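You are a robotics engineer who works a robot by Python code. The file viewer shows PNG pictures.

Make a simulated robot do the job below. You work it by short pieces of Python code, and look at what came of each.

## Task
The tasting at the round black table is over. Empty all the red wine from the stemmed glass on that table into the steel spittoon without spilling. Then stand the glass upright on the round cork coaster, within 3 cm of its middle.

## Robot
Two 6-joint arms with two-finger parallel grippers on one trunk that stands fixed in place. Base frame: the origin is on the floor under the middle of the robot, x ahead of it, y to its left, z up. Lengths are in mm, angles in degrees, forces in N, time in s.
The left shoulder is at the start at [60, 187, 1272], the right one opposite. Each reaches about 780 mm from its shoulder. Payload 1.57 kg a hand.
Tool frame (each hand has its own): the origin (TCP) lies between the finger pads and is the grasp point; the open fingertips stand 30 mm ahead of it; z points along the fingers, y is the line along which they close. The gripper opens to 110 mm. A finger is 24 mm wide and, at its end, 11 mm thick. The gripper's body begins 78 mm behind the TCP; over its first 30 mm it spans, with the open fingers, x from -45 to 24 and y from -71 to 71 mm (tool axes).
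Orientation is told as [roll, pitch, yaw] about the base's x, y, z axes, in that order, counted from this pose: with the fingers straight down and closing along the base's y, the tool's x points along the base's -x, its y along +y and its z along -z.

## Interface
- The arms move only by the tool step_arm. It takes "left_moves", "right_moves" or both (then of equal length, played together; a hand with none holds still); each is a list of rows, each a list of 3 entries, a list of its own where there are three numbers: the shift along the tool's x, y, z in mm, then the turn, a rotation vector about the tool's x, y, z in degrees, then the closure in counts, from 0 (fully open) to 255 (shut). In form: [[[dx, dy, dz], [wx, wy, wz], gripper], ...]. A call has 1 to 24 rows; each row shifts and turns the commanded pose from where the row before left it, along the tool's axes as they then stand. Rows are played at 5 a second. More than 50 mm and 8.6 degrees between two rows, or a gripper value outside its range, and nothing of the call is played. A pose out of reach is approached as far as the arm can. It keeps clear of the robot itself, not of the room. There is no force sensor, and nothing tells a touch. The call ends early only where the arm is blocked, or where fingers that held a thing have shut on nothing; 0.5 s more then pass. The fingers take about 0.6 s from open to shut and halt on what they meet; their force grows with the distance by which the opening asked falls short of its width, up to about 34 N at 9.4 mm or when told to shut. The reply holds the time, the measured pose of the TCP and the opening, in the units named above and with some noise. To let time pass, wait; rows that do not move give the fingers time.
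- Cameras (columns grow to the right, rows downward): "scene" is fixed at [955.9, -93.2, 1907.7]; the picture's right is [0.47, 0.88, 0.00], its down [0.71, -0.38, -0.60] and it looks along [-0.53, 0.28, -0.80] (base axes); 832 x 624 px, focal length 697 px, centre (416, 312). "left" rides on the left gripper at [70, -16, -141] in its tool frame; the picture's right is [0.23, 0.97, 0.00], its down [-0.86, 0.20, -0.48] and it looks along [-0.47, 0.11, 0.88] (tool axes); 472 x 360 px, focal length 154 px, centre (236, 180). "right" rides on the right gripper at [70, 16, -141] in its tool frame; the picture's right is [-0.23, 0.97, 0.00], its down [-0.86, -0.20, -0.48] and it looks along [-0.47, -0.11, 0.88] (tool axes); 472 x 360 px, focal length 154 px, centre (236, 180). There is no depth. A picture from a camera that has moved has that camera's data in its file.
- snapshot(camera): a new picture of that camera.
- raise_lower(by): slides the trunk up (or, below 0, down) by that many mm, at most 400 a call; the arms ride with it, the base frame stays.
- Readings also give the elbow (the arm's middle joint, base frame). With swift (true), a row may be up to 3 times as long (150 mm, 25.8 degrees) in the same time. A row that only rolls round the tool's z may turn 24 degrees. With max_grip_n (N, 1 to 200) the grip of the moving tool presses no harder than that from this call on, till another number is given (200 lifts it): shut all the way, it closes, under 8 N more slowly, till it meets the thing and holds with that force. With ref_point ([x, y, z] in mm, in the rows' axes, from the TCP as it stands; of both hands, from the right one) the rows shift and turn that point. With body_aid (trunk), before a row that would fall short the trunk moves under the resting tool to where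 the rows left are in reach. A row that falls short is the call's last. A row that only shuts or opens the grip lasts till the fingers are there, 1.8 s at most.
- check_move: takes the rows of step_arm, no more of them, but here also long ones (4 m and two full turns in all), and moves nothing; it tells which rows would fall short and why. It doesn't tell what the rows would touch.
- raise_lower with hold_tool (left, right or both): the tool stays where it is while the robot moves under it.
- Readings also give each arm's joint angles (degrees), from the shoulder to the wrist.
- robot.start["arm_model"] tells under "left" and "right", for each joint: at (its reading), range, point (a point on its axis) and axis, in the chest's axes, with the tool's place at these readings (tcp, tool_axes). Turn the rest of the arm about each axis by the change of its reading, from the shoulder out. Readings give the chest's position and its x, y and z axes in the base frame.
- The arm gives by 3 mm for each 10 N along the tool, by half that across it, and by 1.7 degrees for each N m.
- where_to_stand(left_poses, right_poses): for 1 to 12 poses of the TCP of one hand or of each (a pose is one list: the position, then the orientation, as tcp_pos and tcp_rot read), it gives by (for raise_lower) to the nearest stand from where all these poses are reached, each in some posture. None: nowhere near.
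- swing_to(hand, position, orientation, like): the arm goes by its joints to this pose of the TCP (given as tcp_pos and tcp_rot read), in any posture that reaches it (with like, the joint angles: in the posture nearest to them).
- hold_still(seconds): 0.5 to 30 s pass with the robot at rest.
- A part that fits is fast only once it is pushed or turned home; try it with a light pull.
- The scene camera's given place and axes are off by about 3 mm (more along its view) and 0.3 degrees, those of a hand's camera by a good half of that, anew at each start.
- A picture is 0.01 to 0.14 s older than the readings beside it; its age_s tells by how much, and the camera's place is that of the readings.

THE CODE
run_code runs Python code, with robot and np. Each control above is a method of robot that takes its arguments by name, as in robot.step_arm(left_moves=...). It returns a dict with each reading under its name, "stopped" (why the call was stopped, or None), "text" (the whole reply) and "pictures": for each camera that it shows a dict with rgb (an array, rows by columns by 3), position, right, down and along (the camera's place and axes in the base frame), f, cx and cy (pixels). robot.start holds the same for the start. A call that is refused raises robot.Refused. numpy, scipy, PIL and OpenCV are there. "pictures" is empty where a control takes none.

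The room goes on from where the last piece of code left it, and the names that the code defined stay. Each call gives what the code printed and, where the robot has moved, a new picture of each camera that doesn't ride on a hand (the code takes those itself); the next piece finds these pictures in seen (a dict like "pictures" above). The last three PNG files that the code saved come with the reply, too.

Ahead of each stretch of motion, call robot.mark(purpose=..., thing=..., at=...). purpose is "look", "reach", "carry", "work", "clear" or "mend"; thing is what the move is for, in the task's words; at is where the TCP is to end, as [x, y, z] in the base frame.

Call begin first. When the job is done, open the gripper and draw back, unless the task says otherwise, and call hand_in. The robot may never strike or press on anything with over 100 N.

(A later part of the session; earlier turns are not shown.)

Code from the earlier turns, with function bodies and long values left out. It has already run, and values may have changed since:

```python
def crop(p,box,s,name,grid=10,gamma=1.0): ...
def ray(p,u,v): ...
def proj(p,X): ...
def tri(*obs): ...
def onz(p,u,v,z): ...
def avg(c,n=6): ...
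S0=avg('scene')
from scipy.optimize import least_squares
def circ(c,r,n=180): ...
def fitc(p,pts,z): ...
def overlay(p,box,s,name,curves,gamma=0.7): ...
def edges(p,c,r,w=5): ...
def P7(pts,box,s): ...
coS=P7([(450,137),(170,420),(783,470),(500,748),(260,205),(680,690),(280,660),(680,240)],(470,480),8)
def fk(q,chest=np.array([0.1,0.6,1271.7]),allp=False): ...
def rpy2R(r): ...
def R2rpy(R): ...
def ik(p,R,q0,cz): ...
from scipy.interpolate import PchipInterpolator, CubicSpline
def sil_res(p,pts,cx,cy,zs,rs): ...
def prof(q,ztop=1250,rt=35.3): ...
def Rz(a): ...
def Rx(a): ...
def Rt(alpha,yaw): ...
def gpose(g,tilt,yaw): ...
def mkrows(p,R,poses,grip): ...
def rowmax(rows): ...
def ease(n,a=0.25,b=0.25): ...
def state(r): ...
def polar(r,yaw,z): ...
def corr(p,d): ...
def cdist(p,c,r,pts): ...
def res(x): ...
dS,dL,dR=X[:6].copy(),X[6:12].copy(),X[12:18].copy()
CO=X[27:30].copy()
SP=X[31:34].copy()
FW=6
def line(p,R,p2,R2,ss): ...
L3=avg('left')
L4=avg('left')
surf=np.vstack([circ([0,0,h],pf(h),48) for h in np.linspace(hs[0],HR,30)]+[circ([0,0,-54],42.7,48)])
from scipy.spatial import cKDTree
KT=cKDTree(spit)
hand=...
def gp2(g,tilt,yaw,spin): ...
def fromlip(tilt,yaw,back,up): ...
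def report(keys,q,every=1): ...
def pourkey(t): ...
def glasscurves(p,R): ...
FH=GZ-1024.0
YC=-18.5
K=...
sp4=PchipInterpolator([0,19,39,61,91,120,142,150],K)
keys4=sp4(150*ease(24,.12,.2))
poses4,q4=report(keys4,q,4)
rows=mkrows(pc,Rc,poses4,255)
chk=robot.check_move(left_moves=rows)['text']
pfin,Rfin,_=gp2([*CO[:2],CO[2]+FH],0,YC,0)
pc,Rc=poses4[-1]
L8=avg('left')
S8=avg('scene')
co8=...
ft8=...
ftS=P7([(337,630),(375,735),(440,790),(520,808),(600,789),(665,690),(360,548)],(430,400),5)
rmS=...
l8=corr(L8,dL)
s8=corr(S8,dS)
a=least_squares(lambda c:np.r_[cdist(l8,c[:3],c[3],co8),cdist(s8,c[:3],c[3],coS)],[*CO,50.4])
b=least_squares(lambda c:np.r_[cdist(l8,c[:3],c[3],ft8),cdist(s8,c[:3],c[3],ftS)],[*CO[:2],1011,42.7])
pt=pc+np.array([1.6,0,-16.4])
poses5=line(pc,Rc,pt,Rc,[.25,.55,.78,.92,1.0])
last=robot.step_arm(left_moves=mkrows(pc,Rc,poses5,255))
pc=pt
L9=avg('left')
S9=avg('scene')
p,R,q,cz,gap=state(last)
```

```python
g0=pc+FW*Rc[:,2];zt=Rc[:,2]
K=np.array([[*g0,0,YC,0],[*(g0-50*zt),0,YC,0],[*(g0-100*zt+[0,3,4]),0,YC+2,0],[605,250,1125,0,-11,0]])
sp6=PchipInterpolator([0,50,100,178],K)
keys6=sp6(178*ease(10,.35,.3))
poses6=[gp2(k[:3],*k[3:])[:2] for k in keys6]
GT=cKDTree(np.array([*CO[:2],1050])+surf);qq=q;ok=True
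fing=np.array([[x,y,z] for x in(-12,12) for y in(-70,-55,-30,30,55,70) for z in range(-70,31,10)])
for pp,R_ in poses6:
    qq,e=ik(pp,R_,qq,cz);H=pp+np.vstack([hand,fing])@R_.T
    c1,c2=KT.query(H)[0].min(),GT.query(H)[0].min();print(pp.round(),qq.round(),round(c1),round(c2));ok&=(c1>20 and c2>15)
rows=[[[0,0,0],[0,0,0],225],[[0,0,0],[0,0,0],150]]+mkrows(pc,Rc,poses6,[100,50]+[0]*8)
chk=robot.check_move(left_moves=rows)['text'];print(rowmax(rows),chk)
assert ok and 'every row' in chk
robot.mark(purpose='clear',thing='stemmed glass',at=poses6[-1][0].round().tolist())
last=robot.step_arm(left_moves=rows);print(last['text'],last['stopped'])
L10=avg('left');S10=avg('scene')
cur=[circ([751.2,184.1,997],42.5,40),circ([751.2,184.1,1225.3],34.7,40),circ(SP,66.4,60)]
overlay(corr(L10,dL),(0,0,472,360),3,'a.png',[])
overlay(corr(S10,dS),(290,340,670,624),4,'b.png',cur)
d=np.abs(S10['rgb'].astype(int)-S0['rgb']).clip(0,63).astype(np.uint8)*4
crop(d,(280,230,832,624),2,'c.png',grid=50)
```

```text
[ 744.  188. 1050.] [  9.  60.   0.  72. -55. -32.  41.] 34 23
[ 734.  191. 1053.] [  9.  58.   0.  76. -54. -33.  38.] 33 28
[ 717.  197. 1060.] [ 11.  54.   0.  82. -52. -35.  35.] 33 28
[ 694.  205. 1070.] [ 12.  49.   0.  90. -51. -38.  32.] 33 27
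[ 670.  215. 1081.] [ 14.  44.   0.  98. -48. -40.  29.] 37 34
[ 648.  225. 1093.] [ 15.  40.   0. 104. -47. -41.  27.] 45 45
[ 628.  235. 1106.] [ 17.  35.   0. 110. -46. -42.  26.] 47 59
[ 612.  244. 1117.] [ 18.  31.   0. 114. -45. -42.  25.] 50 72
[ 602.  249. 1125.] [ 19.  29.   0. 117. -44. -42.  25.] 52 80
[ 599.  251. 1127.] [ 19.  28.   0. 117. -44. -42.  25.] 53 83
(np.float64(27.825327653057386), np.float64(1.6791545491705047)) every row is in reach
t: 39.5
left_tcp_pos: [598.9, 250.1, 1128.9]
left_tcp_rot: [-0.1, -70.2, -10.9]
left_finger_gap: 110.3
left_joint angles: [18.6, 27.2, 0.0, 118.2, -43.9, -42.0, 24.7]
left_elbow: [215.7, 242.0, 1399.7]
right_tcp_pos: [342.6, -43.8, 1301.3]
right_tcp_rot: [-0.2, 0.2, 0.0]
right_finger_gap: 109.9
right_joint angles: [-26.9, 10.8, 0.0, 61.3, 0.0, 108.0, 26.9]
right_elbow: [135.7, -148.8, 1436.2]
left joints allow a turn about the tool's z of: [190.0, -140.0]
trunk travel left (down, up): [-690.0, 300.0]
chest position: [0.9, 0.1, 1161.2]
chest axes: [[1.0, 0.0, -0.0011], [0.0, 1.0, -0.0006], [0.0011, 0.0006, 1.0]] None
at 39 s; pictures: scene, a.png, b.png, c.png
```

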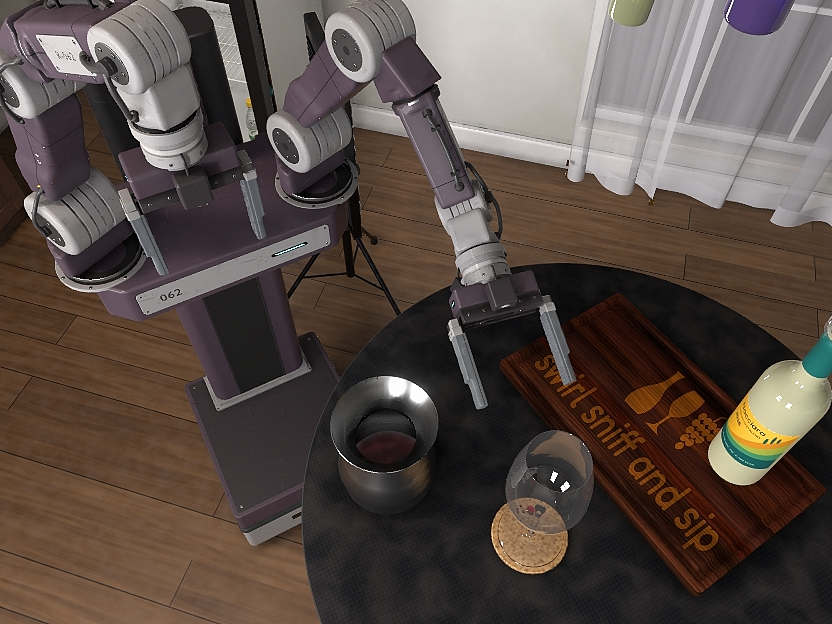

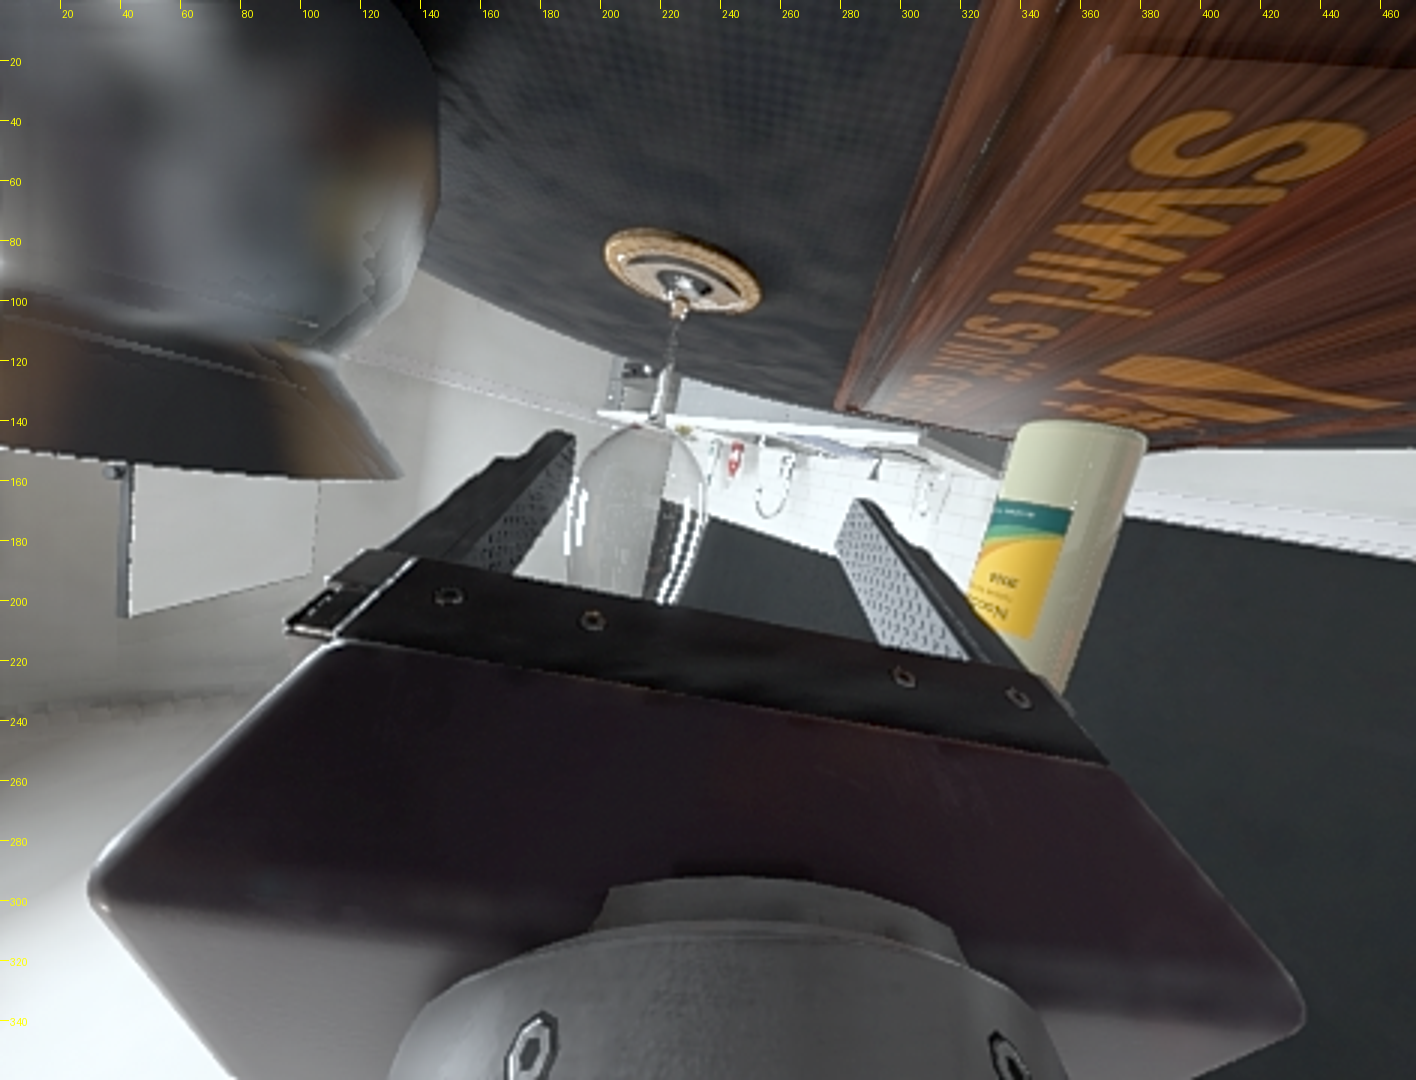

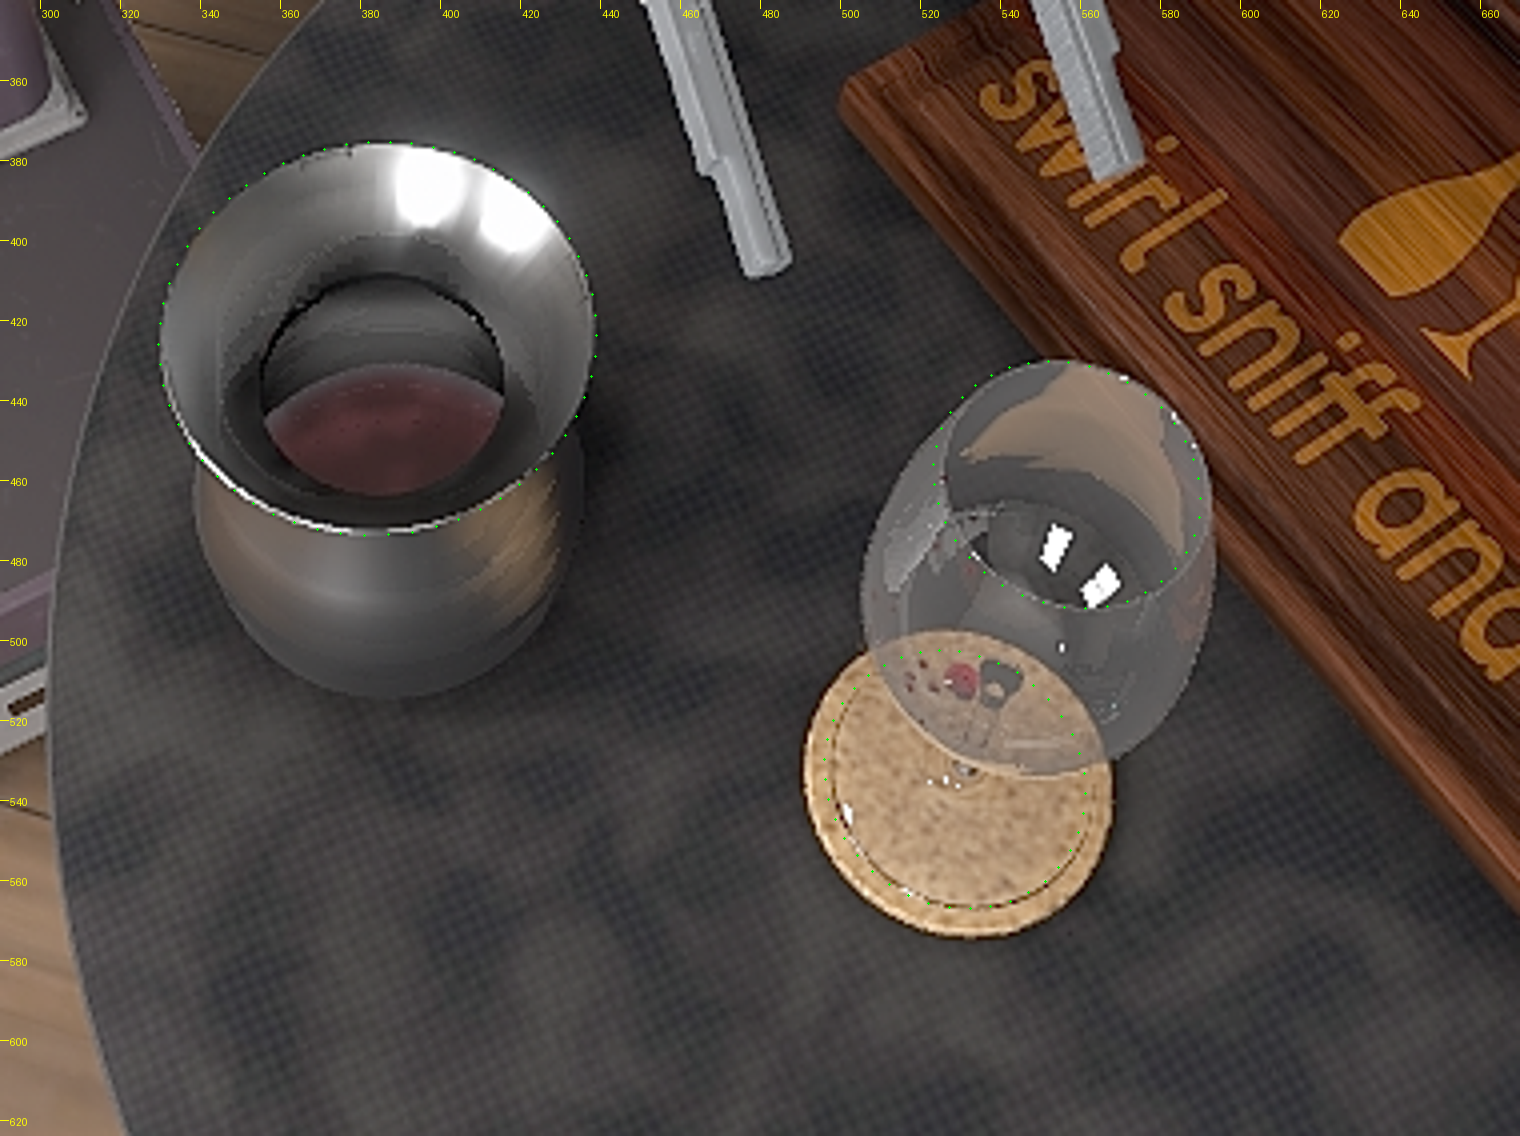

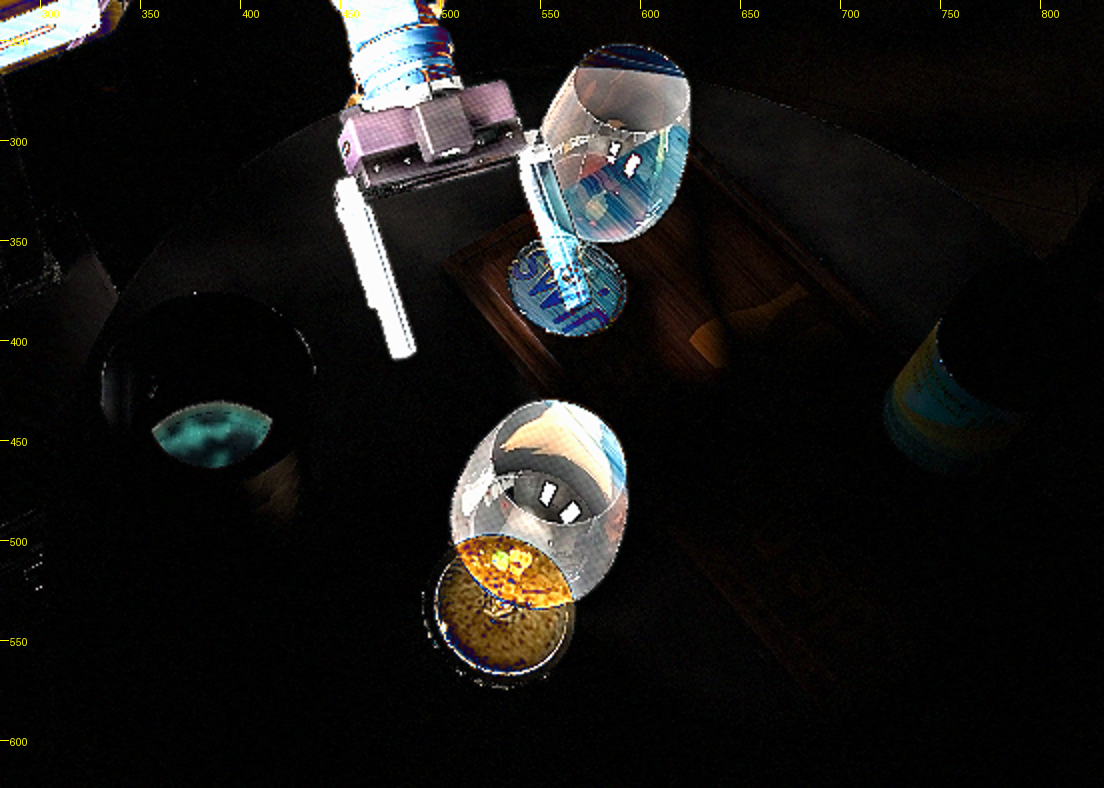

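Request:
hand_in()

```text
Handed in.
```

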